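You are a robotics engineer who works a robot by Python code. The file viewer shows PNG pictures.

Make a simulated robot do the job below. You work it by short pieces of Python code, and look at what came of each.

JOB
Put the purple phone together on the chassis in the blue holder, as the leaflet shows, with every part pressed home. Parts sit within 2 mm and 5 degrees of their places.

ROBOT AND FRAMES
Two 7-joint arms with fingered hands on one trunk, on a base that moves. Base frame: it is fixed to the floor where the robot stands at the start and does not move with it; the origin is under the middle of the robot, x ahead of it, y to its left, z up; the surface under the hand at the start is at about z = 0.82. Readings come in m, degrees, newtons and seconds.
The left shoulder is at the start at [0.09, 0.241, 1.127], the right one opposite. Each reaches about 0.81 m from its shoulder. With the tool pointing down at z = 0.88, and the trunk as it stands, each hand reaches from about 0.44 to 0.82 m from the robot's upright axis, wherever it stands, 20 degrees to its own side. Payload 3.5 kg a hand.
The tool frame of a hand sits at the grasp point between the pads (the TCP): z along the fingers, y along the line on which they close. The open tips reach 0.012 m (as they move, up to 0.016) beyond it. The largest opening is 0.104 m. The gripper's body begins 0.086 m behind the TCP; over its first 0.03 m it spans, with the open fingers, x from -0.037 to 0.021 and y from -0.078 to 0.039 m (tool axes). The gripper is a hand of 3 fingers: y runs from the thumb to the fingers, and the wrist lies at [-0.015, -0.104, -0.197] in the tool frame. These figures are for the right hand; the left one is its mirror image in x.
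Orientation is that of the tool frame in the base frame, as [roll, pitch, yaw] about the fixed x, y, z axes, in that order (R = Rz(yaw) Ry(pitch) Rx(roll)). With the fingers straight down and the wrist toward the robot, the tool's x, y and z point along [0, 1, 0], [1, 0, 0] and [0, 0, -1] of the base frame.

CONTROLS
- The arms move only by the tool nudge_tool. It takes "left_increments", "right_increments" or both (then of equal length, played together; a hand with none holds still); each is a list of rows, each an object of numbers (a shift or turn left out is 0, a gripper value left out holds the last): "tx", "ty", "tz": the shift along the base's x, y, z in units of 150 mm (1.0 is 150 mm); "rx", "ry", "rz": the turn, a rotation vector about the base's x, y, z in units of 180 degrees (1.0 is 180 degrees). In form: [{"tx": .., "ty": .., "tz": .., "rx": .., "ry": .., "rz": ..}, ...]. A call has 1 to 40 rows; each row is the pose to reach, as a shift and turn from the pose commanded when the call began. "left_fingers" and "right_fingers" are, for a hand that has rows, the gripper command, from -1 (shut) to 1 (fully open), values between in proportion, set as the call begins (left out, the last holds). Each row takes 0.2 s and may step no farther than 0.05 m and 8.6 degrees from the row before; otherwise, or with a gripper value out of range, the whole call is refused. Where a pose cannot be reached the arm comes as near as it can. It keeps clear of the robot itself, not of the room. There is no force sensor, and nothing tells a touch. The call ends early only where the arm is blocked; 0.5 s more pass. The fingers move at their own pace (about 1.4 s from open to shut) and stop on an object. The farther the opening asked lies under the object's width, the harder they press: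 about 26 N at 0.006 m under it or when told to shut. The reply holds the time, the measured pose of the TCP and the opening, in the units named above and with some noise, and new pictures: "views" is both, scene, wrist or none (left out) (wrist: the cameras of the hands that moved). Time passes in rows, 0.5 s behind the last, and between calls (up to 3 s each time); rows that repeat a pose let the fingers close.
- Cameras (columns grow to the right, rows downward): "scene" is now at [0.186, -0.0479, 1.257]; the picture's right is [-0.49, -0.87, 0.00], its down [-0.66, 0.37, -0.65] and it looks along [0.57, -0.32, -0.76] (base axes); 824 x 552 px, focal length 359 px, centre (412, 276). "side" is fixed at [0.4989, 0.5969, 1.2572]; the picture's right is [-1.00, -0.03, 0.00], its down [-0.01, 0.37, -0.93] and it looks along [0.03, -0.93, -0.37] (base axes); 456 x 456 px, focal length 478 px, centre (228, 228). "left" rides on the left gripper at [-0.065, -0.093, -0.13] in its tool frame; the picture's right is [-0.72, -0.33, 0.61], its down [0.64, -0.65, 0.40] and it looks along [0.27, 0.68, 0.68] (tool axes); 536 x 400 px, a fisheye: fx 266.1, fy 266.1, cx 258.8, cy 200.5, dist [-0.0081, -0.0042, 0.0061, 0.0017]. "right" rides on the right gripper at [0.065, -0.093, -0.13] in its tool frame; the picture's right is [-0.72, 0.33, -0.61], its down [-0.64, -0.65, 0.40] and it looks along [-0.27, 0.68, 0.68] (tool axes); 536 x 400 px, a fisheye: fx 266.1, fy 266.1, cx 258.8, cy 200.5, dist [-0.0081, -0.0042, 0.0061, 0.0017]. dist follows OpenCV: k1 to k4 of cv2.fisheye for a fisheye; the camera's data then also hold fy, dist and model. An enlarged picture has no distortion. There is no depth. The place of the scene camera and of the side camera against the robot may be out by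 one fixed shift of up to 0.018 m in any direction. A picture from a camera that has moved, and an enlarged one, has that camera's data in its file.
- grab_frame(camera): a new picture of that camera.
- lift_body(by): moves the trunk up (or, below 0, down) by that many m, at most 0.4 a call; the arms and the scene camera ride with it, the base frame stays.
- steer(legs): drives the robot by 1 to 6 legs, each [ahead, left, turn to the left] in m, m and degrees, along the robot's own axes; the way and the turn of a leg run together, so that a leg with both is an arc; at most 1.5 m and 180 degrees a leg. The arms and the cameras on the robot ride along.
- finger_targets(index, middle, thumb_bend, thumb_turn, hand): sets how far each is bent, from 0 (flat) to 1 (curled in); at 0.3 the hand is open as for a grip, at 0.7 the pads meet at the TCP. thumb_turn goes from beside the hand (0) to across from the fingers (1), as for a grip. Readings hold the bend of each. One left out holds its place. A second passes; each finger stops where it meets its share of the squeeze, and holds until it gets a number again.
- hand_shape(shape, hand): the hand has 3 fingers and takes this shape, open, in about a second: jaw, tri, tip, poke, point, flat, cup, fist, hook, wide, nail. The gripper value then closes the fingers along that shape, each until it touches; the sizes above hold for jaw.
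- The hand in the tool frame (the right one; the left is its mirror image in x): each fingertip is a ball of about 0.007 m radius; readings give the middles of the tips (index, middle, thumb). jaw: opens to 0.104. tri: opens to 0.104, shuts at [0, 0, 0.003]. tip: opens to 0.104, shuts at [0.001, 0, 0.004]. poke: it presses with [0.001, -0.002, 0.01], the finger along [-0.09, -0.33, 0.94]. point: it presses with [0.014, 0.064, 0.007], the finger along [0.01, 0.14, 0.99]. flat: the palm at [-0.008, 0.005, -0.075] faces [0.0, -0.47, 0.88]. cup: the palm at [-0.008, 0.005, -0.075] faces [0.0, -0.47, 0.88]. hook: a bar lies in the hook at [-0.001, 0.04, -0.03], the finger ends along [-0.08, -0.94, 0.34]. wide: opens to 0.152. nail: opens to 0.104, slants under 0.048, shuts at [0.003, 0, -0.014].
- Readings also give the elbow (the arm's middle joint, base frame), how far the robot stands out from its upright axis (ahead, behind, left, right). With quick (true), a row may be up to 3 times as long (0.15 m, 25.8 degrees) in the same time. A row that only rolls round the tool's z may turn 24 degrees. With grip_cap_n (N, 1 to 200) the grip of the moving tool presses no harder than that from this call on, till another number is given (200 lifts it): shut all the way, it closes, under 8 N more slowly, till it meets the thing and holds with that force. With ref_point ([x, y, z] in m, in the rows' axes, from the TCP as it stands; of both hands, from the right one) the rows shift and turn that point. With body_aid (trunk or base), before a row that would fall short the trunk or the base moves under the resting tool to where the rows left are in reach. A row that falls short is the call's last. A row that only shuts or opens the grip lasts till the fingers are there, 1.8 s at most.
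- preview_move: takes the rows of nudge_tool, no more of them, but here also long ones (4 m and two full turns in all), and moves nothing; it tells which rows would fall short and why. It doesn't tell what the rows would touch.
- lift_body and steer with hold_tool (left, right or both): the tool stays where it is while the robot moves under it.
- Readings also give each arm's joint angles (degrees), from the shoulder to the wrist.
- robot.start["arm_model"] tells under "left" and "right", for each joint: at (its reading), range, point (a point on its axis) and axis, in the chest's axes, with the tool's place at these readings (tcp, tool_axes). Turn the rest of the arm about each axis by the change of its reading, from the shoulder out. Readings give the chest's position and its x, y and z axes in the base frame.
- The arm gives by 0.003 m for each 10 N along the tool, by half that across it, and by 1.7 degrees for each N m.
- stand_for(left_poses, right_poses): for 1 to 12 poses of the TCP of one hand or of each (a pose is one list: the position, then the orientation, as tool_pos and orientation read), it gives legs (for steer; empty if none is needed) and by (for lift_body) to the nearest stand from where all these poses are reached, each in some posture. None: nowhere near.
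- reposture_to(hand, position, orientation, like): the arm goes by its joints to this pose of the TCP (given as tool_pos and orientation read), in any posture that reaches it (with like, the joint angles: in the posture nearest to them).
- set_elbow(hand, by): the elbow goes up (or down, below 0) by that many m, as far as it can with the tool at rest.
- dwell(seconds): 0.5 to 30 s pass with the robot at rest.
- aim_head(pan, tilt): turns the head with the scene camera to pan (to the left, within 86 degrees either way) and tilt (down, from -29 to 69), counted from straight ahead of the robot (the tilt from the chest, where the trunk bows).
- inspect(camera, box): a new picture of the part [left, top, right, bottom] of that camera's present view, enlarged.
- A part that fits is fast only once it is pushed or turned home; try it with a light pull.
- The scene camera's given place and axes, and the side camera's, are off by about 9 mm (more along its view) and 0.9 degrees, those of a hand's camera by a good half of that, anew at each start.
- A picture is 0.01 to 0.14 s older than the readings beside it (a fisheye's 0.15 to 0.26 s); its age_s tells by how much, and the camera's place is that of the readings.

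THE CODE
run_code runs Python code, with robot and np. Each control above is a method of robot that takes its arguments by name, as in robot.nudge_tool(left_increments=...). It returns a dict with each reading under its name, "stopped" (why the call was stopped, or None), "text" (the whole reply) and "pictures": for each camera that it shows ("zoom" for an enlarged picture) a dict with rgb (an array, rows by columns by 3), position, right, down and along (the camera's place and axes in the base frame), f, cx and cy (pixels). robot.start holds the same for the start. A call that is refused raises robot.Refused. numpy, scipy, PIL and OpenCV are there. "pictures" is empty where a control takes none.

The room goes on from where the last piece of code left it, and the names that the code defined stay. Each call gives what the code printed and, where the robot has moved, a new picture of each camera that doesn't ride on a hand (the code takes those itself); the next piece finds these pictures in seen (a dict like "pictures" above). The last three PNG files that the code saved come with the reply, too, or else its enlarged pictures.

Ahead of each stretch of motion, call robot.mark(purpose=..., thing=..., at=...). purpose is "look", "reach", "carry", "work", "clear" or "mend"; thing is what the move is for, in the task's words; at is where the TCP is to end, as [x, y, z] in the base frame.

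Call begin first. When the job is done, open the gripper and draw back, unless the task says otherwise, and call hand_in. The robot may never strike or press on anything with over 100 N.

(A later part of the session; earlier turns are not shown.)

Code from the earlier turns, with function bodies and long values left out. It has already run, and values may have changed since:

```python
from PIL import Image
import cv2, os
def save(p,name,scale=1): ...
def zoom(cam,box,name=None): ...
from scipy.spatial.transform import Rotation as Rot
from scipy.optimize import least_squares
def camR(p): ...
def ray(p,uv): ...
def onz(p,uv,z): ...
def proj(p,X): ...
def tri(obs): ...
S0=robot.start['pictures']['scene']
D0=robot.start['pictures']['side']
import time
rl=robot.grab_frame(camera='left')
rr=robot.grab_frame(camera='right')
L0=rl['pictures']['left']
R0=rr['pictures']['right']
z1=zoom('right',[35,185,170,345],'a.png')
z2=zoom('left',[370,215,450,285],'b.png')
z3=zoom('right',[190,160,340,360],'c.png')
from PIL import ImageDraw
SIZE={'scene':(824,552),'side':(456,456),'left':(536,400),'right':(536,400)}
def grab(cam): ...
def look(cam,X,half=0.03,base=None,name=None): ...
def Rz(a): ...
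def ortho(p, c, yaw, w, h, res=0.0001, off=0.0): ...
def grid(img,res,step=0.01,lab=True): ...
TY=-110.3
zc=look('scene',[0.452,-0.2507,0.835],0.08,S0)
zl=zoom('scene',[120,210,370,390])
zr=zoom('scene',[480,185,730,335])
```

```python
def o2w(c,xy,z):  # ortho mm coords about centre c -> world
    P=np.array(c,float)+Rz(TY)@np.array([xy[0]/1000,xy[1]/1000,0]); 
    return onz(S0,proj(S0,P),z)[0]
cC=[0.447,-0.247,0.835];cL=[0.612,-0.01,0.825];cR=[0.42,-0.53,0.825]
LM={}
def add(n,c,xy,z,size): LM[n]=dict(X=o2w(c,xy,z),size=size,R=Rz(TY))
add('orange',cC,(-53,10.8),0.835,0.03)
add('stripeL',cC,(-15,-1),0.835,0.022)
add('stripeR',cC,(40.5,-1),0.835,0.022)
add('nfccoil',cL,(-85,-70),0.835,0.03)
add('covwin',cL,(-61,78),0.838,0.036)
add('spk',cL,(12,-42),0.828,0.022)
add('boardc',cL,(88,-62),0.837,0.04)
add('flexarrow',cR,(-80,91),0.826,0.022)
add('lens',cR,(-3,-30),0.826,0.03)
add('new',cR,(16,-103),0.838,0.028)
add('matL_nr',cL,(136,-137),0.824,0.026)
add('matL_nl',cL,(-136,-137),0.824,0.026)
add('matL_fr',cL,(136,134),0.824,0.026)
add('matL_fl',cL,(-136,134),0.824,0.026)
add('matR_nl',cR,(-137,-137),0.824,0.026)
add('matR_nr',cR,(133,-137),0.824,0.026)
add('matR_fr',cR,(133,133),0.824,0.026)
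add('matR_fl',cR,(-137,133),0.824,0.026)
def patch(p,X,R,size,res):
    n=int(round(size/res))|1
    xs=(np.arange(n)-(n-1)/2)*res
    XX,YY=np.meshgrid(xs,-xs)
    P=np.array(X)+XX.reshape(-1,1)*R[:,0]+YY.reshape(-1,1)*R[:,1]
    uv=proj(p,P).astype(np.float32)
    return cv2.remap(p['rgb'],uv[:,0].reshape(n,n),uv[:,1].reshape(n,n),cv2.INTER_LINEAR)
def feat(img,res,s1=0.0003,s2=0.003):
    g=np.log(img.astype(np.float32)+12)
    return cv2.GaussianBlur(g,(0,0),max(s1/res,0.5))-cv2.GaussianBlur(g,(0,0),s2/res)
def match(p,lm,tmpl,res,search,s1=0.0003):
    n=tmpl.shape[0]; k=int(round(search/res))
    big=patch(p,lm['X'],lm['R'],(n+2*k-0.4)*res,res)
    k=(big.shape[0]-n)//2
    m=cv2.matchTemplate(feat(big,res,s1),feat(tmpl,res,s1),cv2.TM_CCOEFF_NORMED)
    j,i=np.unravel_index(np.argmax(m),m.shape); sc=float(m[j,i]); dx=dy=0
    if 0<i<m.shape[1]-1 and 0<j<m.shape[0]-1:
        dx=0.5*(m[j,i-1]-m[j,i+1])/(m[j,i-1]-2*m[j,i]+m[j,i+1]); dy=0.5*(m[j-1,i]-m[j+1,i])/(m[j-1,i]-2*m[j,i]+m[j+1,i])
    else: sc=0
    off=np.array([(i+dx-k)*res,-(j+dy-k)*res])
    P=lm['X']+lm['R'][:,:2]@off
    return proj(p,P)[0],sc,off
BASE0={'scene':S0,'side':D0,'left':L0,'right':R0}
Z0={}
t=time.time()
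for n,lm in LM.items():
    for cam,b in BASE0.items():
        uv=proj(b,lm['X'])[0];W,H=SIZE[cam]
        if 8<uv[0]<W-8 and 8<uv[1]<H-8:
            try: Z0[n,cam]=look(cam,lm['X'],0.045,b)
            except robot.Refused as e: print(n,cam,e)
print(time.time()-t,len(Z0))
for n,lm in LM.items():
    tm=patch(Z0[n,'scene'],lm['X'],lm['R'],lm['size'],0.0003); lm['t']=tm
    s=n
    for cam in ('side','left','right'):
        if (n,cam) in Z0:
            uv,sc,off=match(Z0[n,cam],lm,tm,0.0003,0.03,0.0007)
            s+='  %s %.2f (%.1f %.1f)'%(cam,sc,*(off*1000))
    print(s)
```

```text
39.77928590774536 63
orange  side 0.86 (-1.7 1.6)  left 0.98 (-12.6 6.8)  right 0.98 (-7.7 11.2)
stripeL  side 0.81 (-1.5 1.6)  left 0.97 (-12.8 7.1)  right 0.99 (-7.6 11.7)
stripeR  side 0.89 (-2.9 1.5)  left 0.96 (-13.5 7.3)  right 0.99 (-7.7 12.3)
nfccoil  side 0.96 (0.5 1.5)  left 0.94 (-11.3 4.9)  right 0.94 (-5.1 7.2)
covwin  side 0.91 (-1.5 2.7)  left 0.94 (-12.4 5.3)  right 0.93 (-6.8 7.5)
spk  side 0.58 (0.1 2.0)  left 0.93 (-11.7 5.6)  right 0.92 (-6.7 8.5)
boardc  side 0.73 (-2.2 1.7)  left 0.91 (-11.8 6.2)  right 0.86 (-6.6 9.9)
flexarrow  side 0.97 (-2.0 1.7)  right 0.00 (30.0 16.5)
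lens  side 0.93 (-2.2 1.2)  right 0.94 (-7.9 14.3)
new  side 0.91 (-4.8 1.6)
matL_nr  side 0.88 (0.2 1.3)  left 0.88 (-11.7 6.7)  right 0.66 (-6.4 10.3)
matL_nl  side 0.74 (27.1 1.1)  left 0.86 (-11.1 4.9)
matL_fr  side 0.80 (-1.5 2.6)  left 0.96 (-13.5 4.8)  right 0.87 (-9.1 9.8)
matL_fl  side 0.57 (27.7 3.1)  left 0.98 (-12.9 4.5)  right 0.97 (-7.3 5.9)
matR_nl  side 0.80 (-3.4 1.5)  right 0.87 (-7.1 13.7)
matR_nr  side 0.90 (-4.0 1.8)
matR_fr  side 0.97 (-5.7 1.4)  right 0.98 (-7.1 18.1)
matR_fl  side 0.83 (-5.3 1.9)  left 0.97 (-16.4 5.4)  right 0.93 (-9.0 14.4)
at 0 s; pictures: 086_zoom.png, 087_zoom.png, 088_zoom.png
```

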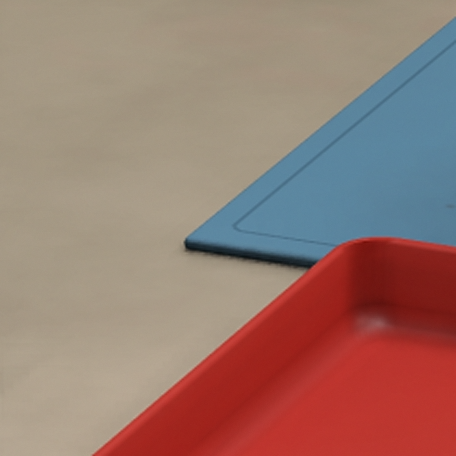

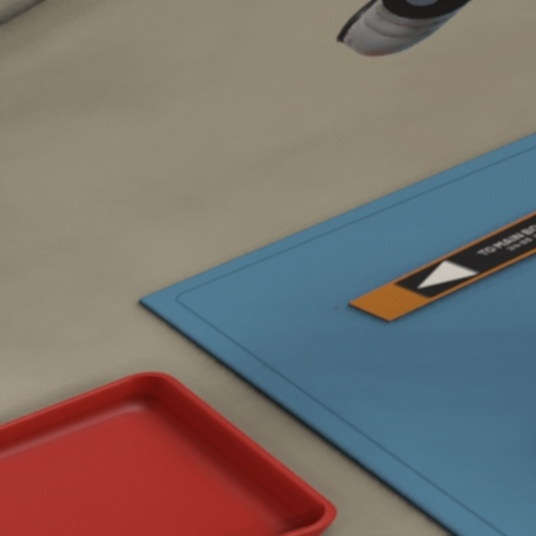

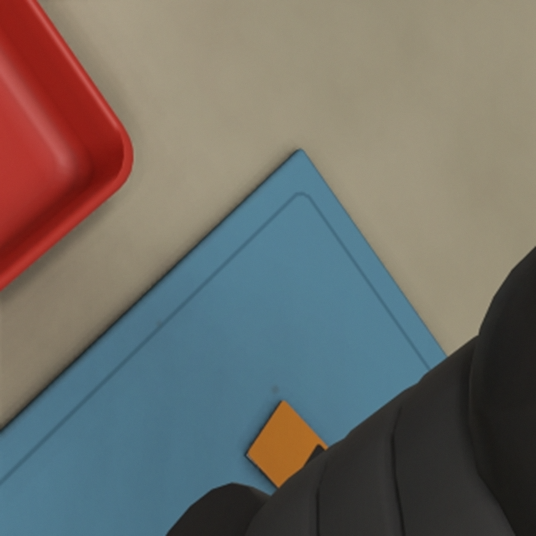

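```python
def toolT(r,h):
    return np.array(r[h+'_tool_pos']),Rot.from_euler('xyz',r[h+'_orientation'],degrees=True).as_matrix()
def tips(r,h):
    p,R=toolT(r,h); return p+np.array(r[h+'_fingertips'])@R.T
def draw_balls(z,P,rad=0.007,col=(255,0,0)):
    im=z['rgb'].copy()
    for X in P:
        uv=proj(z,X)[0]; d=(np.array(X)-z['position'])@camR(z)[2]
        cv2.circle(im,(int(uv[0]*16),int(uv[1]*16)),int(16*z['f']*rad/d),col,1,cv2.LINE_AA,4)
    return im
def mosaic(ims,cols,h=None):
    ims=[i['rgb'] if isinstance(i,dict) else i for i in ims]
    if h: ims=[cv2.resize(i,(int(i.shape[1]*h/i.shape[0]),h),interpolation=cv2.INTER_CUBIC if h>i.shape[0] else cv2.INTER_AREA) for i in ims]
    H=max(i.shape[0] for i in ims);W=max(i.shape[1] for i in ims);rows=(len(ims)+cols-1)//cols
    M=np.zeros((rows*H,cols*W,3),np.uint8)
    for k,i in enumerate(ims): M[(k//cols)*H:(k//cols)*H+i.shape[0],(k%cols)*W:(k%cols)*W+i.shape[1]]=i
    return M
st=robot.start
TR=tips(st,'right');TL=tips(st,'left')
ZT={}
ZT['s_rf']=look('scene',TR[:2].mean(0),0.022,S0);ZT['s_rt']=look('scene',TR[2],0.022,S0)
ZT['d_rf']=look('side',TR[:2].mean(0),0.03,D0);ZT['d_rt']=look('side',TR[2],0.03,D0)
ZT['d_lf']=look('side',TL[:2].mean(0),0.025,D0);ZT['d_lt']=look('side',TL[2],0.025,D0)
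ZT['r_rf']=look('right',TR[:2].mean(0),0.022,R0);ZT['r_rt']=look('right',TR[2],0.02,R0)
ZT['l_lf']=look('left',TL[:2].mean(0),0.022,L0);ZT['l_lt']=look('left',TL[2],0.02,L0)
PP=np.r_[TR,TL]
save(mosaic([draw_balls(ZT[k],TR) for k in ('s_rf','s_rt')],2),'a.png')
save(mosaic([draw_balls(ZT[k],PP) for k in ('d_rf','d_rt','d_lf','d_lt')],2),'b.png')
save(mosaic([draw_balls(ZT[k],TR if k[0]=='r' else TL) for k in ('r_rf','r_rt','l_lf','l_lt')],2),'c.png')
```

```text
at 0 s; pictures: a.png, b.png, c.png
```

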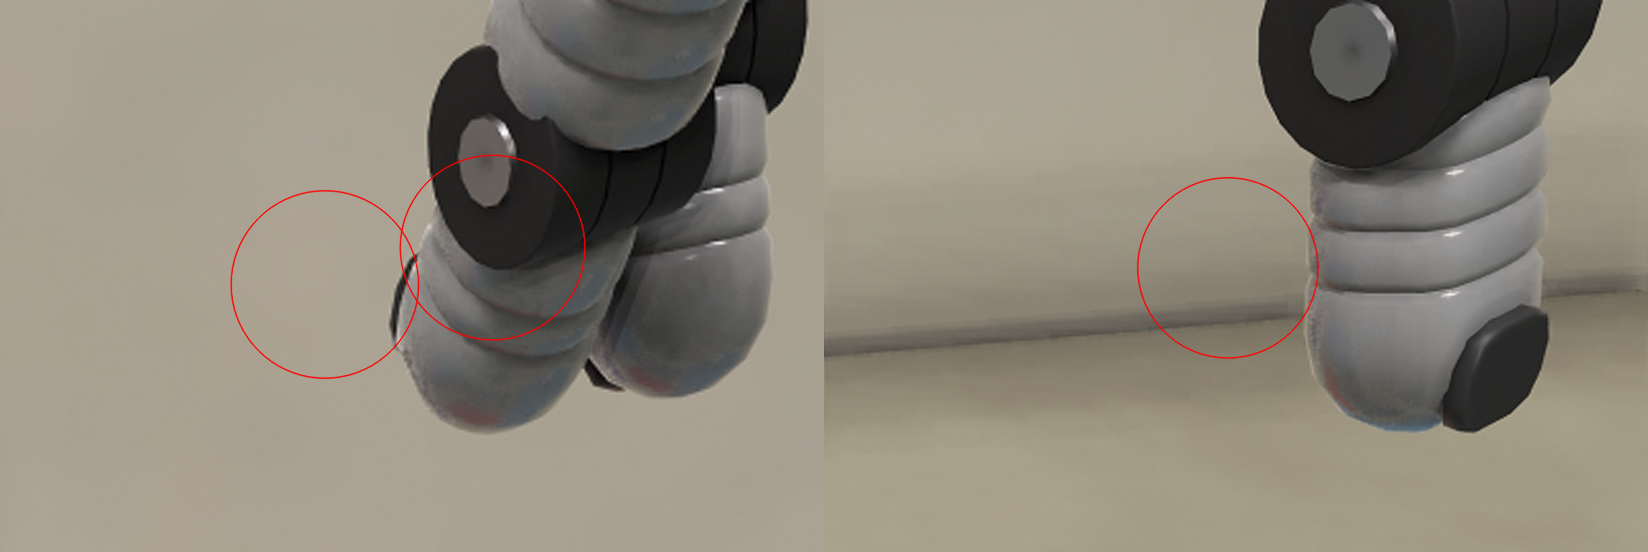

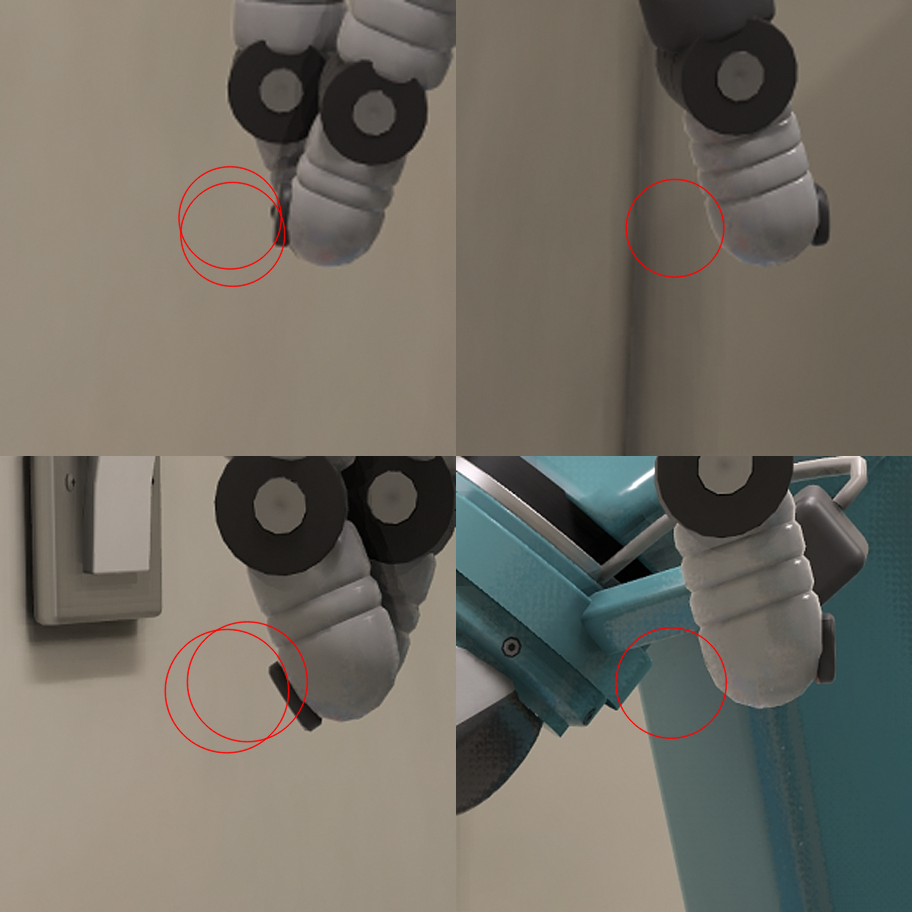

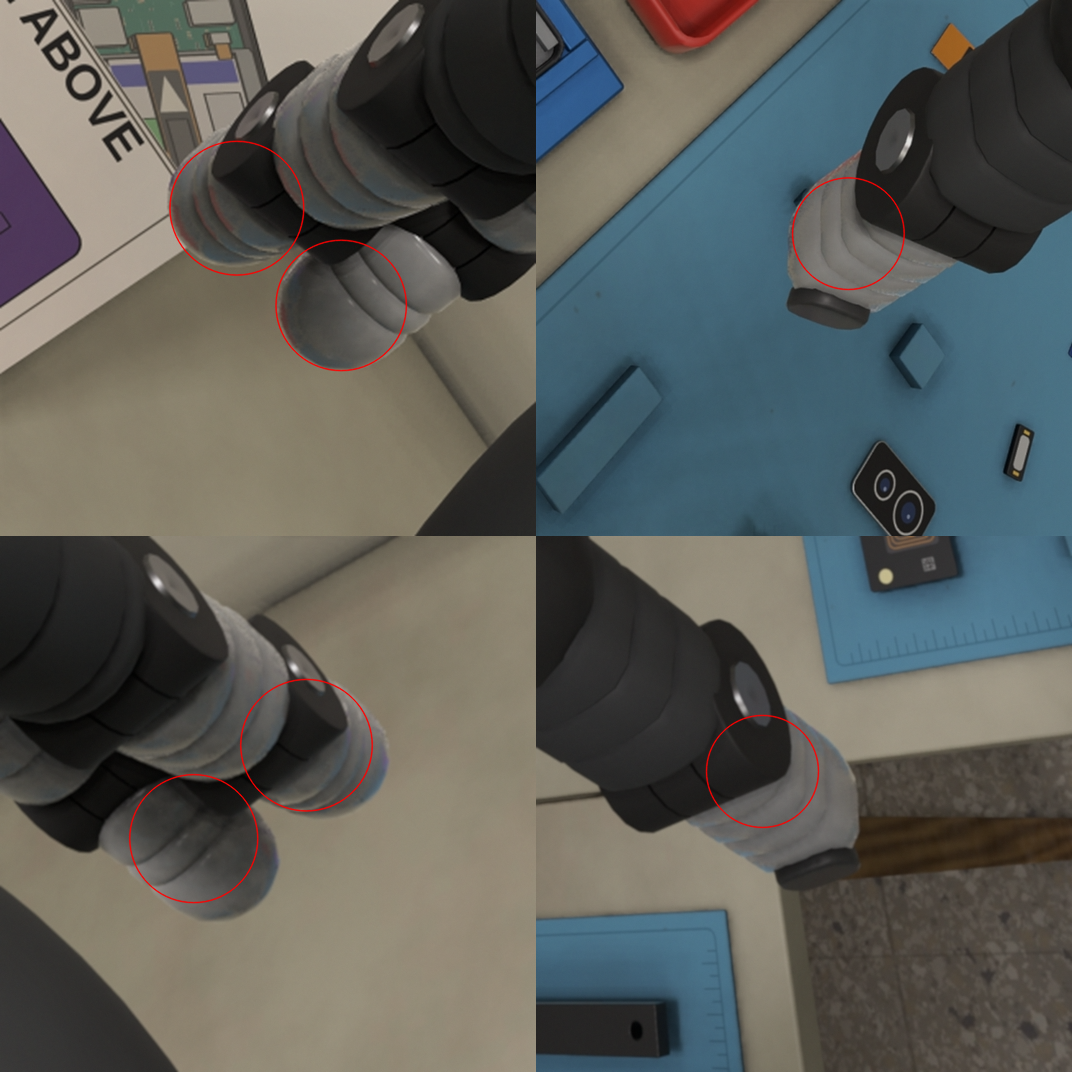

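```python
# pixel-centre convention check: compare zooms of different scale
za=zoom('scene',[380,270,520,330]); zb=zoom('scene',[300,200,600,400])
lm=LM['orange']
tm=patch(za,lm['X'],lm['R'],0.03,0.0002)
for z in (zb,S0,Z0['orange','scene']):
    uv,sc,off=match(z,lm,tm,0.0002,0.004,0.001); print(z['f'],sc,off*1000, uv-proj(z,lm['X'])[0])
for cam in ('left','right','side'):
    b=BASE0[cam]; tm=patch(Z0['orange',cam],lm['X']+lm['R'][:,:2]@{'left':[-.0126,.0068],'right':[-.0077,.0112],'side':[-.0017,.0016]}[cam],lm['R'],0.03,0.0002)
    l2=dict(lm); l2['X']=lm['X']+lm['R'][:,:2]@{'left':[-.0126,.0068],'right':[-.0077,.0112],'side':[-.0017,.0016]}[cam]
    uv,sc,off=match(b,l2,tm,0.0002,0.004,0.0015); print(cam,sc,off*1000, uv-proj(b,l2['X'])[0])
save(mosaic([zoom('side',[0,120,180,350]),zoom('left',[250,0,470,190])],2),'a.png')
```

```text
985.2 0.9896818399429321 [-0.1032  0.2281] [-0.2501 -0.3057]
358.7 0.9333969354629517 [-0.5073  0.8567] [-0.4213 -0.4079]
3046.2 0.9932507276535034 [ 0.0397 -0.0419] [0.2593 0.1592]
left 0.788864016532898 [-0.2096  0.9415] [-0.2661 -0.3889]
right 0.9425951242446899 [-0.8898 -0.19  ] [-0.3921 -0.4699]
side 0.7377444505691528 [2.5917 1.3568] [-0.2253 -0.7309]
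at 0 s; pictures: a.png
```

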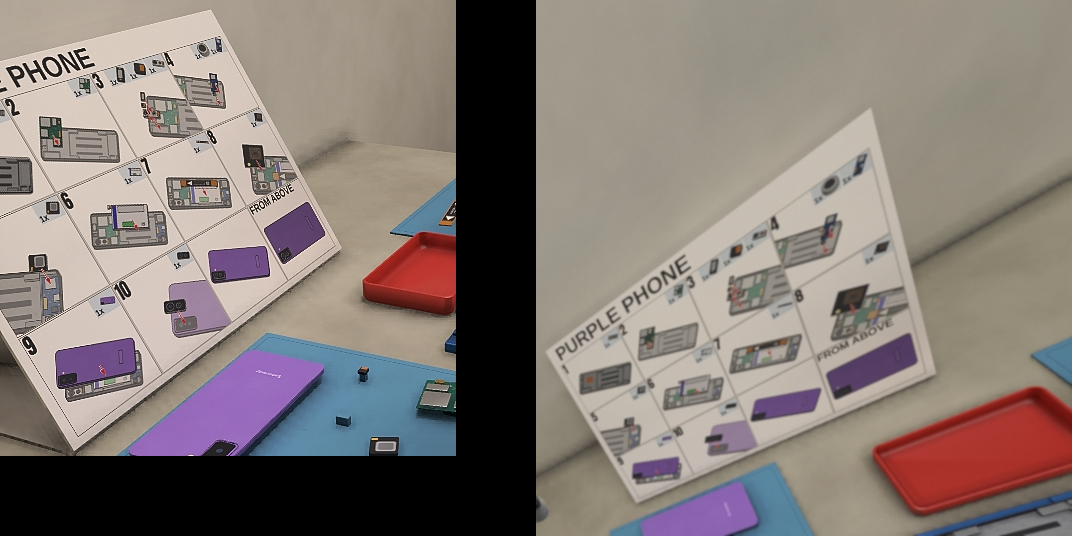

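```python
_ray0,_proj0=ray,proj
def ray(p,uv): return _ray0(p,np.atleast_2d(np.array(uv,float))+0.5)
def proj(p,X): return _proj0(p,X)-0.5
zlf=zoom('scene',[175,15,450,225]); zls=zoom('side',[0,120,180,350])
cTR=tri([(zlf,(748,9)),(zls,(211,10))]);cBR=tri([(zlf,(766,483)),(zls,(341,248))]);cBL=tri([(zlf,(180,535)),(zls,(76,450))])
print(cTR,cBR,cBL)
ex=cBR[0]-cBL[0];ex/=np.linalg.norm(ex);ey=cTR[0]-cBR[0];ey-=ex*(ex@ey);ey/=np.linalg.norm(ey);RLf=np.c_[ex,ey,np.cross(ex,ey)]
def onplane(p,uv,X0,n):
    d=ray(p,uv)[0];o=np.array(p['position']);return o+d*((X0-o)@n)/(d@n)
for n,uv in {'lf_phone':(400,55),'lf_4':(600,90),'lf_2':(272,103),'lf_7':(452,248),'lf_from':(650,366),'lf_10':(328,397),'lf_9':(175,408),'lf_6':(298,256),'lf_ic4':(690,85)}.items():
    X=onplane(zlf,uv,cBL[0],RLf[:,2]); LM[n]=dict(X=X,size=0.035,R=RLf)
    for cam,b in BASE0.items():
        u=proj(b,X)[0];W,H=SIZE[cam]
        if 8<u[0]<W-8 and 8<u[1]<H-8: Z0[n,cam]=look(cam,X,0.05,b)
# --- bundle adjustment machinery
POSE={}   # id -> dict(cam,pos,R)
OBS=[]    # (pose id, landmark name, unit ray in cam frame, sigma rad)
KNOWN=[]  # (pose id, X, ray, sigma m)
def pid(p):
    k=(p['cam'],)+tuple(np.round(p.get('raw',p)['position'],5))+tuple(np.round(p.get('raw',p)['along'],4))
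    if k not in POSE: q=p.get('raw',p); POSE[k]=dict(cam=p['cam'],pos=np.array(q['position']),R=camR(q),e=np.zeros(6))
    return k
def camray(p,uv): return camR(p)@ray(p,uv)[0]
MOUNT={c:np.zeros(6) for c in SIZE}
def apply(pos,R,e):
    return pos+R.T@e[3:], Rot.from_rotvec(e[:3]).as_matrix().T@R
def cal(p,own=True):
    raw=p.get('raw',p); k=pid(p)
    pos,R=apply(np.array(raw['position']),camR(raw),MOUNT[p['cam']])
    if own: pos,R=apply(pos,R,POSE[k]['e'])
    q=dict(p); q['raw']={a:raw[a] for a in ('position','right','down','along')}; q['position']=pos; q['right'],q['down'],q['along']=R
    return q
def collect(Z,names,search,res=0.0003,s1=0.0007,thr=0.7,ref='scene',verbose=True):
    out=[]
    for n in names:
        lm=LM[n]; zs=cal(Z[n,ref]); tm=patch(zs,lm['X'],lm['R'],lm['size'],res); lm['t']=tm; lm['res']=res
        out.append((pid(zs),n,camray(zs,proj(zs,lm['X'])[0]),1.0)); s=n
        for cam in SIZE:
            if cam!=ref and (n,cam) in Z:
                z=cal(Z[n,cam]); uv,sc,off=match(z,lm,tm,res,search,s1)
                s+='  %s %.2f (%.2f %.2f)'%(cam,sc,*(off*1000))
                if sc>thr and np.abs(off).max()<search*0.85: out.append((pid(z),n,camray(z,uv),1.0))
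        if verbose: print(s)
    return out
OBS=collect(Z0,list(LM),0.025,thr=0.75)
for k,i,uv in [('s_rf',0,(490,338)),('s_rf',1,(680,305)),('s_rt',2,(594,338)),('d_rf',0,(336,216)),('d_rt',2,(310,215)),('d_lf',4,(338,208)),('d_lt',5,(307,196)),('r_rf',0,(238,203)),('r_rf',1,(341,305)),('l_lf',3,(322,216)),('l_lf',4,(214,320))]:
    KNOWN.append((pid(ZT[k]),PP[i],camray(ZT[k],uv),0.001))
```

```text
(array([ 0.7931, -0.4429,  1.0836]), [0.00026323682973448774, 0.00026323682973411857]) (array([ 0.6535, -0.3892,  0.8241]), [0.0007073917299041092, 0.0007073917299043342]) (array([0.8007, 0.0032, 0.8269]), [0.00040770670476435964, 0.0004077067047645294])
orange  side 0.86 (-1.97 1.60)  left 0.98 (-12.65 6.68)  right 0.98 (-7.51 11.39)
stripeL  side 0.81 (-1.79 1.52)  left 0.98 (-12.81 6.92)  right 0.98 (-7.40 11.90)
stripeR  side 0.90 (-3.18 1.50)  left 0.97 (-13.54 7.24)  right 0.99 (-7.55 12.40)
nfccoil  side 0.95 (0.32 1.39)  left 0.94 (-11.25 4.87)  right 0.93 (-4.97 7.36)
covwin  side 0.91 (-1.67 2.58)  left 0.94 (-12.38 5.21)  right 0.92 (-6.71 7.70)
spk  side 0.58 (-0.14 1.97)  left 0.93 (-11.73 5.51)  right 0.93 (-6.57 8.70)
boardc  side 0.73 (-2.43 1.65)  left 0.91 (-11.86 6.16)  right 0.87 (-6.40 10.12)
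flexarrow  side 0.97 (-2.34 1.61)  right 0.34 (22.50 -7.81)
lens  side 0.93 (-2.49 1.13)  right 0.95 (-7.76 14.40)
new  side 0.91 (-5.06 1.60)
matL_nr  side 0.88 (-0.07 1.28)  left 0.88 (-11.70 6.61)  right 0.67 (-6.32 10.43)
matL_nl  side 0.73 (22.24 1.06)  left 0.86 (-11.09 4.92)
matL_fr  side 0.80 (-1.72 2.50)  left 0.96 (-13.56 4.73)  right 0.87 (-8.96 10.00)
matL_fl  side 0.00 (24.90 3.00)  left 0.98 (-12.90 4.31)  right 0.98 (-7.21 6.06)
matR_nl  side 0.80 (-3.69 1.48)  right 0.88 (-6.89 13.79)
matR_nr  side 0.90 (-4.34 1.69)
matR_fr  side 0.97 (-5.95 1.30)  right 0.98 (-6.84 18.33)
matR_fl  side 0.83 (-5.55 1.84)  left 0.98 (-16.47 5.21)  right 0.93 (-8.83 14.54)
lf_phone  side 0.99 (-0.52 2.07)  left 0.98 (-12.04 0.09)  right 0.98 (-10.18 2.90)
lf_4  side 0.98 (0.17 1.62)  left 0.97 (-13.72 -0.56)  right 0.98 (-11.78 4.20)
lf_2  left 0.97 (-11.31 0.82)  right 0.97 (-8.76 2.35)
lf_7  side 0.99 (-0.11 1.97)  left 0.98 (-12.72 1.43)  right 0.99 (-9.33 4.64)
lf_from  side 0.99 (0.64 1.44)  left 0.94 (-14.71 1.66)  right 0.95 (-10.64 7.18)
lf_10  side 1.00 (-0.54 2.06)  left 0.98 (-12.12 2.52)  right 0.99 (-6.87 5.15)
lf_9  side 0.92 (-1.28 2.31)  left 0.97 (-11.49 2.86)  right 0.98 (-5.29 4.18)
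lf_6  side 0.99 (-0.77 2.29)  left 0.99 (-11.68 1.81)  right 0.98 (-7.68 3.74)
lf_ic4  side 0.97 (0.49 1.37)  left 0.95 (-14.76 -0.87)  right 0.97 (-12.96 4.70)
at 0 s; pictures: 137_zoom.png, 138_zoom.png, 139_zoom.png
```

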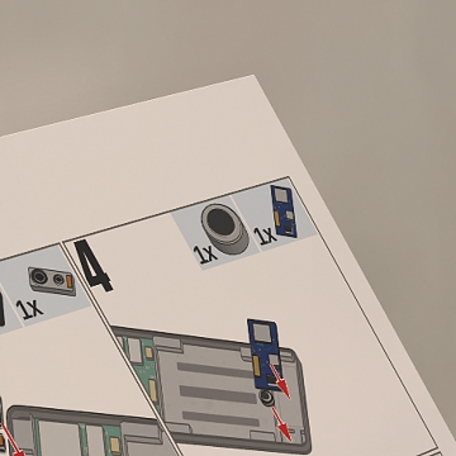

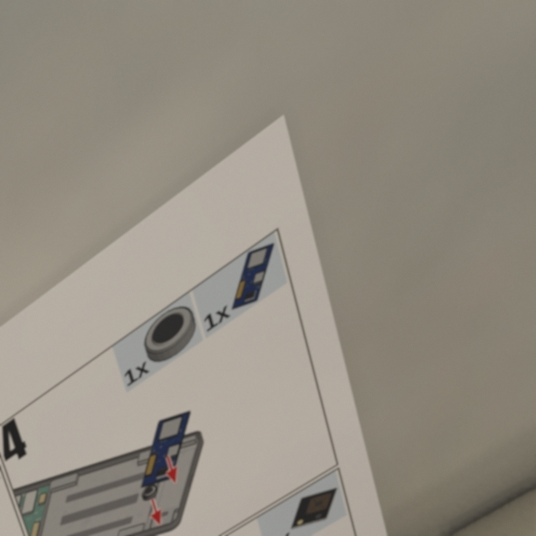

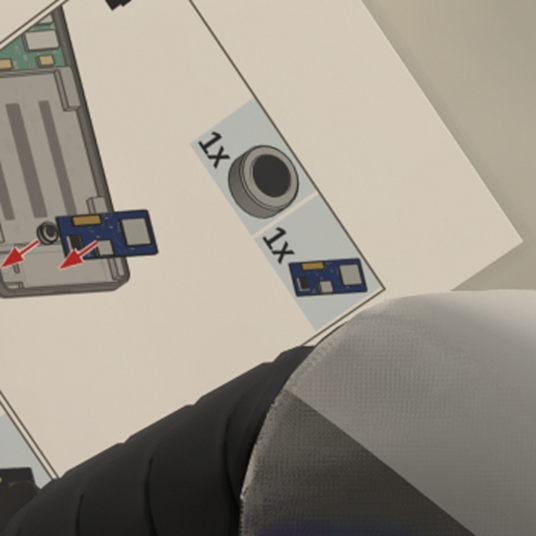

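```python
def tiny(): Image.new('RGB',(8,8)).save('t.png')
LEVEL=[[n for n in LM if n.startswith('mat')],['orange','stripeL','stripeR']]
SIGP={'scene':(0.0004,0.0007),'side':(1e-6,1e-6),'left':(0.0005,0.0012),'right':(0.0005,0.0012)}
def ba(verbose=True,sig=0.00015):
    cams=list(SIZE); ob=[o for o in OBS]
    names=sorted({o[1] for o in ob}); ks=sorted({o[0] for o in ob}|{o[0] for o in KNOWN},key=str)
    ni={n:i for i,n in enumerate(names)}; ki={k:i for i,k in enumerate(ks)}
    x0=np.r_[np.concatenate([MOUNT[c] for c in cams]),np.concatenate([POSE[k]['e'] for k in ks]),np.concatenate([LM[n]['X'] for n in names])]
    ok=np.array([ki[o[0]] for o in ob]);on=np.array([ni[o[1]] for o in ob]);od=np.array([o[2] for o in ob]);ow=np.array([o[3] for o in ob])
    kk=np.array([ki[o[0]] for o in KNOWN]);kX=np.array([o[1] for o in KNOWN]);kd=np.array([o[2] for o in KNOWN]);ksg=np.array([o[3] for o in KNOWN])
    P0=np.array([POSE[k]['pos'] for k in ks]);R0_=np.array([POSE[k]['R'] for k in ks]);ci=np.array([cams.index(POSE[k]['cam']) for k in ks])
    sp=np.array([[POSE[k].get('sig',SIGP[POSE[k]['cam']])[1]]*3+[POSE[k].get('sig',SIGP[POSE[k]['cam']])[0]]*3 for k in ks])
    sm=np.array([[.01]*3+[.012]*3,[.01]*3+[.012]*3,[.006]*3+[.003]*3,[.006]*3+[.003]*3])
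    def unpack(x): return x[:24].reshape(4,6),x[24:24+6*len(ks)].reshape(-1,6),x[24+6*len(ks):].reshape(-1,3)
    def f(x,parts=False):
        M,E,X=unpack(x); m=M[ci]
        pos=P0+np.einsum('kji,kj->ki',R0_,m[:,3:]); R=np.einsum('kji,kjl->kil',Rot.from_rotvec(m[:,:3]).as_matrix(),R0_)
        pos=pos+np.einsum('kji,kj->ki',R,E[:,3:]); R=np.einsum('kji,kjl->kil',Rot.from_rotvec(E[:,:3]).as_matrix(),R)
        c=np.einsum('kij,kj->ki',R[ok],X[on]-pos[ok]); r1=c-od*(c*od).sum(1,keepdims=True)
        dist=np.linalg.norm(c,axis=1,keepdims=True)
        c2=np.einsum('kij,kj->ki',R[kk],kX-pos[kk]); r2=c2-kd*(c2*kd).sum(1,keepdims=True)
        if parts: return r1,r2
        lv=[]
        for g in LEVEL:
            zz=np.array([X[ni[n],2] for n in g if n in ni]); lv.append((zz-zz.mean())/0.0002)
        r1=r1/(sig*ow[:,None]*np.clip(dist/0.55,0.5,2)); n1=np.linalg.norm(r1,axis=1,keepdims=True)
        r1=r1*np.sqrt(np.log1p((n1/1.5)**2)/np.maximum((n1/1.5)**2,1e-12)+1e-12)
        return np.r_[r1.ravel(),(r2/ksg[:,None]).ravel(),(M/sm).ravel(),(E/sp).ravel(),np.concatenate(lv)]
    if not any(np.any(MOUNT[c]) for c in cams):
        s0=sig; sig=0.005; x0=least_squares(f,x0,x_scale=0.001).x; sig=s0
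    s=least_squares(f,x0,x_scale=0.001,max_nfev=60)
    M,E,X=unpack(s.x)
    for c,m in zip(cams,M): MOUNT[c]=m.copy()
    for k,e in zip(ks,E): POSE[k]['e']=e.copy()
    for n,x in zip(names,X): LM[n]['X']=x.copy()
    r1,r2=f(s.x,True); e=np.linalg.norm(r1,axis=1)*1000
    if verbose:
        for c in cams: print(c,np.degrees(MOUNT[c][:3]).round(2),(MOUNT[c][3:]*1000).round(1))
        print('median',np.median(e).round(3),'worst',[(ob[i][0][0],ob[i][1],e[i].round(2)) for i in np.argsort(-e)[:6]]); print('known',(np.linalg.norm(r2,axis=1)*1000).round(1))
    return s
ba()
OBS=collect(Z0,list(LM),0.002,res=0.0002,s1=0.0005,thr=0.72,verbose=False); s=ba()
OBS=collect(Z0,list(LM),0.002,res=0.0002,s1=0.0005,thr=0.72); s=ba()
for n in LM: print(n,LM[n]['X'])
tiny()
```

```text
scene [ 0.07 -0.19 -0.35] [-9.5 -6.3  6.6]
side [ 0.3  -0.24 -0.19] [-9.2  7.6 -2.5]
left [ 0.16  0.45 -0.42] [-3.8 -1.2  2. ]
right [-0.06 -0.19  0.28] [ 1.  -0.4  0.9]
median 0.054 worst [('side', 'matR_fl', np.float64(1.04)), ('side', 'matL_nr', np.float64(0.53)), ('side', 'matR_nr', np.float64(0.52)), ('side', 'stripeR', np.float64(0.29)), ('side', 'matR_fr', np.float64(0.26)), ('left', 'matR_fl', np.float64(0.23))]
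known [1.  0.7 0.7 0.5 0.1 1.  0.5 0.7 0.2 1.  0.5]
scene [ 0.05 -0.21 -0.38] [-9.2 -6.4  6.7]
side [ 0.29 -0.24 -0.25] [-9.1  7.5 -2.5]
left [ 0.13  0.47 -0.43] [-3.8 -1.3  2.1]
right [-0.07 -0.21  0.27] [ 1.  -0.4  1. ]
median 0.041 worst [('side', 'matL_nr', np.float64(0.61)), ('side', 'matR_fr', np.float64(0.39)), ('right', 'matL_fr', np.float64(0.26)), ('right', 'matR_fl', np.float64(0.23)), ('left', 'matR_fl', np.float64(0.19)), ('scene', 'matR_fl', np.float64(0.18))]
known [1.  0.7 0.7 0.4 0.2 0.9 0.5 0.6 0.1 1.  0.5]
orange  side 0.97 (-0.16 -0.02)  left 0.99 (0.02 0.00)  right 0.99 (-0.04 -0.00)
stripeL  side 0.83 (0.13 -0.02)  left 0.98 (0.13 -0.04)  right 0.98 (0.09 -0.00)
stripeR  side 0.96 (-0.14 -0.04)  left 0.96 (-0.02 0.05)  right 0.99 (-0.03 -0.04)
nfccoil  side 0.97 (0.03 0.01)  left 0.97 (-0.00 0.03)  right 0.96 (0.05 -0.00)
covwin  side 0.93 (0.03 0.00)  left 0.95 (0.04 -0.06)  right 0.94 (0.06 -0.03)
spk  side 0.60 (0.38 0.19)  left 0.92 (-0.07 0.08)  right 0.93 (-0.12 0.09)
boardc  side 0.72 (0.12 -0.04)  left 0.92 (-0.02 -0.20)  right 0.88 (0.01 0.01)
flexarrow  side 0.97 (0.01 0.02)  right 0.28 (-0.43 0.26)
lens  side 0.94 (-0.34 -0.13)  right 0.96 (-0.09 -0.10)
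new  side 0.90 (0.07 0.06)
matL_nr  side 0.87 (1.07 0.07)  left 0.87 (-0.10 0.09)  right 0.65 (-0.01 0.01)
matL_nl  side 0.52 (-0.28 0.03)  left 0.86 (0.25 0.05)
matL_fr  side 0.77 (-0.03 -0.13)  left 0.95 (-0.09 -0.28)  right 0.86 (0.34 -0.24)
matL_fl  side 0.45 (-1.66 -0.24)  left 0.97 (0.08 -0.24)  right 0.97 (-0.12 -0.11)
matR_nl  side 0.79 (-0.36 0.08)  right 0.87 (0.00 0.10)
matR_nr  side 0.00 (2.00 0.20)
matR_fr  side 0.96 (0.86 -0.14)  right 0.98 (-0.07 -0.19)
matR_fl  side 0.00 (-2.00 -0.20)  left 0.98 (-0.03 -0.21)  right 0.93 (0.39 -0.05)
lf_phone  side 0.99 (-0.08 -0.06)  left 0.99 (-0.03 0.04)  right 0.99 (-0.08 -0.04)
lf_4  side 0.99 (-0.08 -0.06)  left 0.98 (0.01 -0.16)  right 0.99 (0.01 -0.06)
lf_2  left 0.98 (-0.07 0.06)  right 0.99 (-0.08 0.06)
lf_7  side 0.99 (0.00 0.05)  left 0.98 (-0.04 0.20)  right 0.99 (-0.06 0.05)
lf_from  side 0.99 (-0.03 0.02)  left 0.97 (0.05 0.08)  right 0.99 (-0.02 0.01)
lf_10  side 1.00 (-0.07 0.05)  left 0.98 (-0.03 0.07)  right 0.99 (-0.08 0.05)
lf_9  side 0.97 (-0.04 0.06)  left 0.97 (-0.09 0.02)  right 0.98 (-0.06 0.05)
lf_6  side 0.99 (-0.03 0.09)  left 0.98 (-0.04 0.09)  right 0.99 (-0.06 0.07)
lf_ic4  side 0.98 (-0.08 -0.08)  left 0.96 (0.03 -0.04)  right 0.98 (-0.02 -0.07)
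scene [ 0.05 -0.21 -0.38] [-9.2 -6.4  6.7]
side [ 0.29 -0.24 -0.25] [-9.1  7.6 -2.5]
left [ 0.12  0.47 -0.43] [-3.8 -1.4  2.1]
right [-0.07 -0.22  0.26] [ 1.  -0.4  1. ]
median 0.042 worst [('side', 'matL_nr', np.float64(0.62)), ('side', 'matR_fr', np.float64(0.39)), ('right', 'matL_fr', np.float64(0.27)), ('right', 'matR_fl', np.float64(0.23)), ('left', 'matR_fl', np.float64(0.18)), ('left', 'matL_fr', np.float64(0.17))]
known [1.  0.7 0.7 0.4 0.2 0.9 0.5 0.6 0.1 1.  0.5]
orange [ 0.4901 -0.1965  0.8331]
stripeL [ 0.4659 -0.2286  0.8331]
stripeR [ 0.4471 -0.2808  0.8331]
nfccoil [0.5783 0.0963 0.8337]
covwin [0.7042 0.0247 0.8356]
spk [ 0.5788 -0.0012  0.8265]
boardc [ 0.5279 -0.0652  0.8344]
flexarrow [ 0.5485 -0.4808  0.8254]
lens [ 0.4082 -0.511   0.826 ]
new [ 0.3303 -0.4935  0.8362]
matL_nr [ 0.4504 -0.0856  0.8223]
matL_nl [0.5427 0.1707 0.8223]
matL_fr [ 0.706  -0.1782  0.8222]
matL_fl [0.7982 0.0788 0.8223]
matR_nl [ 0.355  -0.352   0.8222]
matR_nr [ 0.2624 -0.6078  0.8223]
matR_fr [ 0.5176 -0.6999  0.8224]
matR_fl [ 0.6098 -0.4447  0.8222]
lf_phone [ 0.876  -0.2237  1.0692]
lf_4 [ 0.8217 -0.3343  1.0482]
lf_2 [ 0.894  -0.1431  1.0498]
lf_7 [ 0.8185 -0.219   0.9738]
lf_from [ 0.7353 -0.322   0.9017]
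lf_10 [ 0.811  -0.1133  0.8984]
lf_9 [ 0.8463 -0.0195  0.8988]
lf_6 [ 0.8535 -0.1265  0.9747]
lf_ic4 [ 0.8015 -0.3892  1.0486]
at 0 s; pictures: t.png
```

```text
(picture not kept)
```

```python
d=LM['stripeR']['X']-LM['stripeL']['X']; print(np.degrees(np.arctan2(d[1],d[0])))
for a,b in (('matL_nl','matR_nr'),('matL_fl','matR_fr')):
    d=LM[b]['X']-LM[a]['X']; print(np.degrees(np.arctan2(d[1],d[0])))
CY=-109.85
ZF=0.8331
CO=LM['stripeL']['X']+Rz(CY)@np.array([0.0125,0,0]); CO[2]=ZF
def c2w(x,y,z=0): return CO+Rz(CY)@np.array([x,y,z])/1000
def w2c(P): return (np.array(P)-CO)@Rz(CY)*1000
def clook(cam,X,half,base=None):
    b=base or grab(cam)
    # box from calibrated projection
    return cal(look(cam,X,half,cal(b)))
def cortho(p,x,y,z,w,h,res=0.1,step=5,g=True):
    img=ortho(p,c2w(x,y,z),CY,w/1000,h/1000,res/1000)
    if not g: return img
    im=Image.fromarray(img.copy()); d=ImageDraw.Draw(im); H,W=img.shape[:2]
    xs=np.arange(np.ceil((x-w/2)/step)*step,x+w/2,step); ys=np.arange(np.ceil((y-h/2)/step)*step,y+h/2,step)
    for a in xs:
        u=(W-1)/2+(a-x)/res; d.text((u-6,1),'%g'%a,fill=(255,255,0))
        for b in ys:
            v=(H-1)/2-(b-y)/res; d.line([(u-2,v),(u+2,v)],fill=(255,0,0)); d.line([(u,v-2),(u,v+2)],fill=(255,0,0))
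    for b in ys: d.text((1,(H-1)/2-(b-y)/res-5),'%g'%b,fill=(255,255,0))
    return np.array(im)
CH={}
for cam in SIZE:
    CH[cam,'top']=clook(cam,c2w(-52,0),0.038,BASE0[cam]); CH[cam,'bot']=clook(cam,c2w(55,0),0.038,BASE0[cam]); CH[cam,'mid']=clook(cam,c2w(0,0),0.038,BASE0[cam])
save(mosaic([cortho(CH[c,'top'],-52,0,0,70,84) for c in ('scene','right')],2),'a.png')
save(mosaic([cortho(CH[c,'bot'],55,0,0,70,84) for c in ('scene','right')],2),'b.png')
save(mosaic([cortho(CH['left','top'],-52,0,0,70,84),cortho(CH['left','bot'],55,0,0,70,84)],2),'c.png')
for c in SIZE: print(c,w2c(cal(BASE0[c])['position']))
```

```text
-109.87356949535305
-109.79765903799627
-109.81267638922739
scene [ -95.0541 -314.0591  423.0345]
side [-808.2598 -242.6952  417.9749]
left [-171.6527 -146.2661  528.9229]
right [ 50.3326 -76.5385 385.2676]
at 0 s; pictures: a.png, b.png, c.png
```

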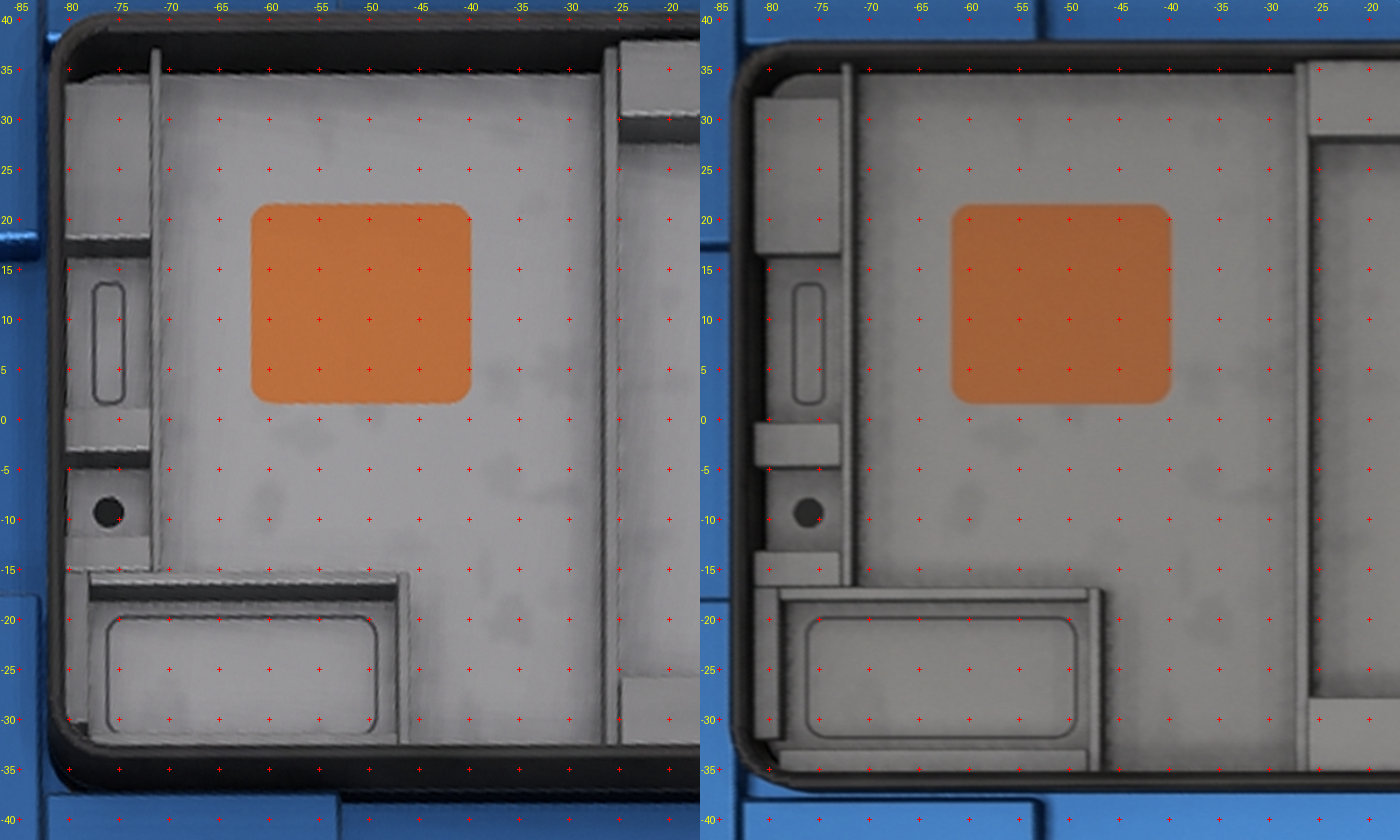

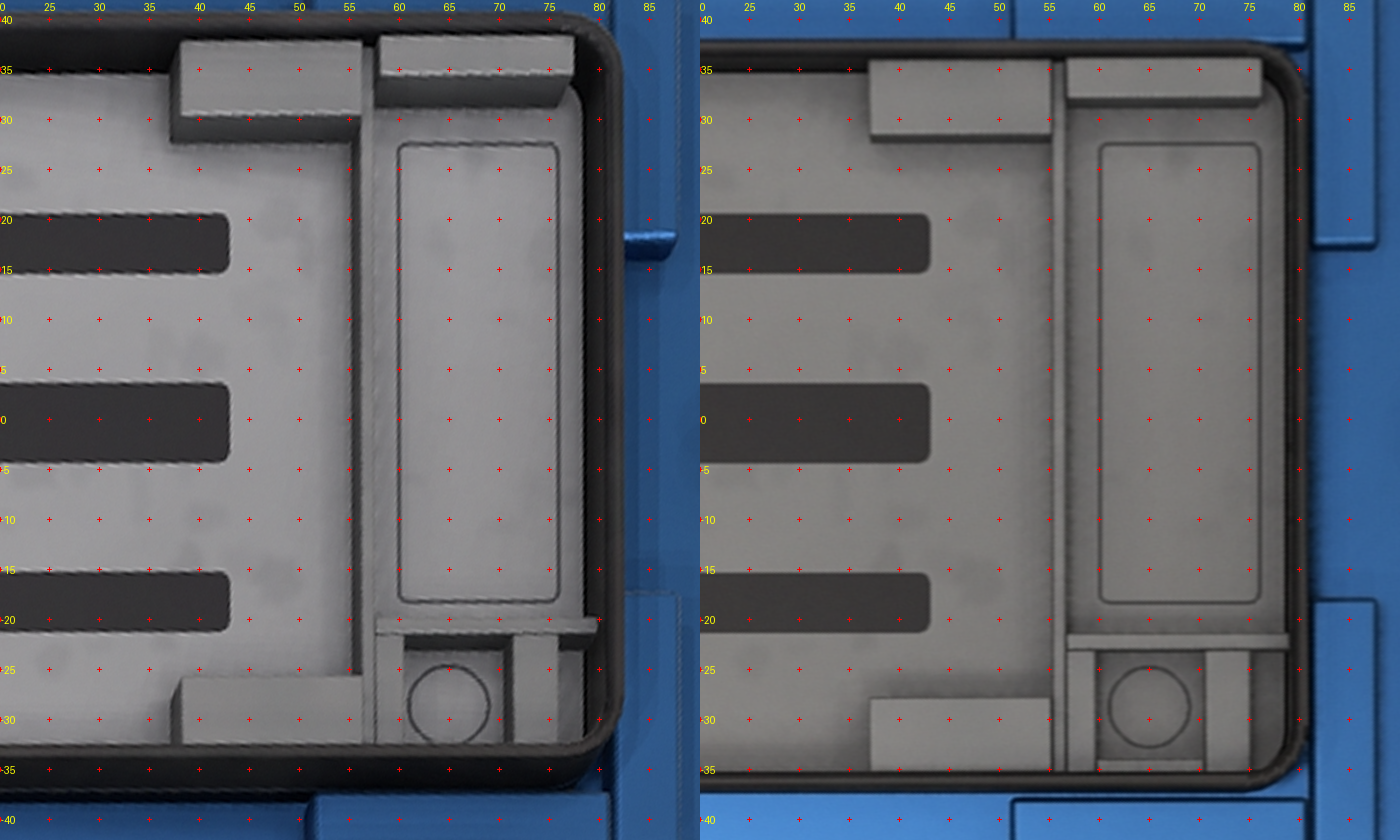

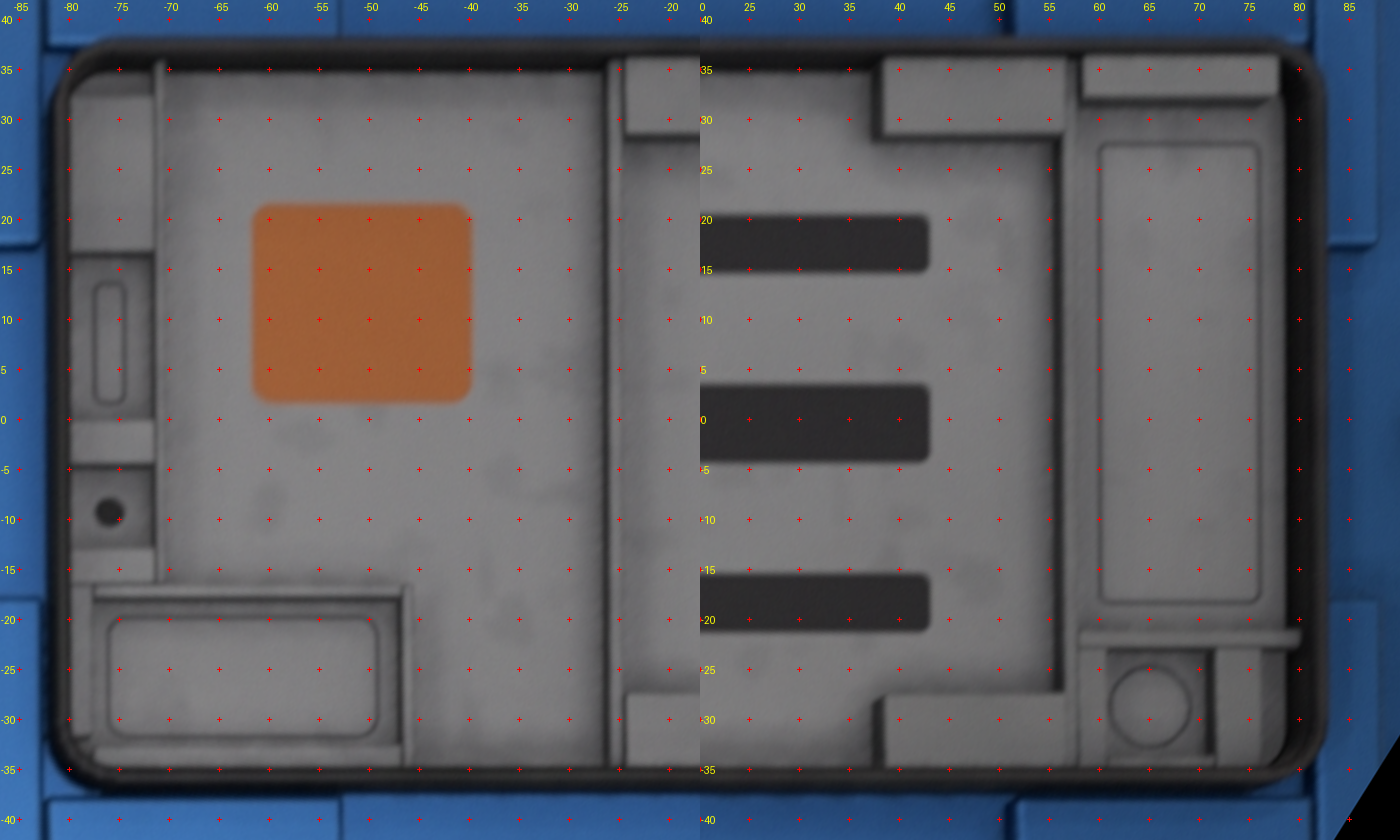

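```python
CY=-109.82
PZ={}
def pc(name,c,xy):
    return w2c(c2w(0,0)*0+o2w(c,xy,0.83)+np.array([0.0125,0.002,0]))
approx={'board':pc('',cL,(88,-68)),'fcam':pc('',cL,(95,26)),'spk':pc('',cL,(14,-41)),'nfc':pc('',cL,(-88,-76)),'cover':pc('',cL,(3,99)),
'flex':pc('',cR,(-55,94)),'sub':pc('',cR,(31,78)),'ear':pc('',cR,(29,13)),'vib':pc('',cR,(-93,10)),'lens':pc('',cR,(-3,-30)),'batt':pc('',cR,(18,-84)),'rcam':pc('',cR,(98,-93))}
halfs={'board':.042,'fcam':.015,'spk':.02,'nfc':.032,'cover':.09,'flex':.055,'sub':.033,'ear':.015,'vib':.015,'lens':.025,'batt':.05,'rcam':.022}
for n,a in approx.items():
    print(n,a.round(1))
    for cam,b in BASE0.items():
        u=proj(cal(b),c2w(*a))[0];W,H=SIZE[cam]
        if 8<u[0]<W-8 and 8<u[1]<H-8: PZ[n,cam]=clook(cam,c2w(*a),halfs[n],b)
print(list(PZ))
a=approx['board']
save(mosaic([cortho(PZ['board',c],a[0],a[1],0,70,85) for c in ('scene','left')],2),'a.png')
save(mosaic([PZ['board',c] for c in ('scene','side','left','right')],2),'b.png')
```

```text
board [-185.4    2.    -3.1]
fcam [-177.7   94.8   -3.1]
spk [-258.3   29.3   -3.1]
nfc [-359.4   -4.5   -3.1]
cover [-268.   167.7   -3.1]
flex [222.5 159.   -3.1]
sub [307.4 142.5  -3.1]
ear [304.9  78.3  -3.1]
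vib [184.3  76.3  -3.1]
lens [272.9  36.   -3.1]
batt [293.2 -17.5  -3.1]
rcam [372.2 -27.1  -3.1]
[('board', 'scene'), ('board', 'side'), ('board', 'left'), ('board', 'right'), ('fcam', 'scene'), ('fcam', 'side'), ('fcam', 'left'), ('fcam', 'right'), ('spk', 'scene'), ('spk', 'side'), ('spk', 'left'), ('spk', 'right'), ('nfc', 'scene'), ('nfc', 'side'), ('nfc', 'left'), ('nfc', 'right'), ('cover', 'scene'), ('cover', 'side'), ('cover', 'left'), ('cover', 'right'), ('flex', 'scene'), ('flex', 'side'), ('flex', 'right'), ('sub', 'scene'), ('sub', 'side'), ('sub', 'right'), ('ear', 'scene'), ('ear', 'side'), ('ear', 'right'), ('vib', 'scene'), ('vib', 'side'), ('vib', 'right'), ('lens', 'scene'), ('lens', 'side'), ('lens', 'right'), ('batt', 'scene'), ('batt', 'side'), ('rcam', 'scene'), ('rcam', 'side')]
at 0 s; pictures: a.png, b.png
```

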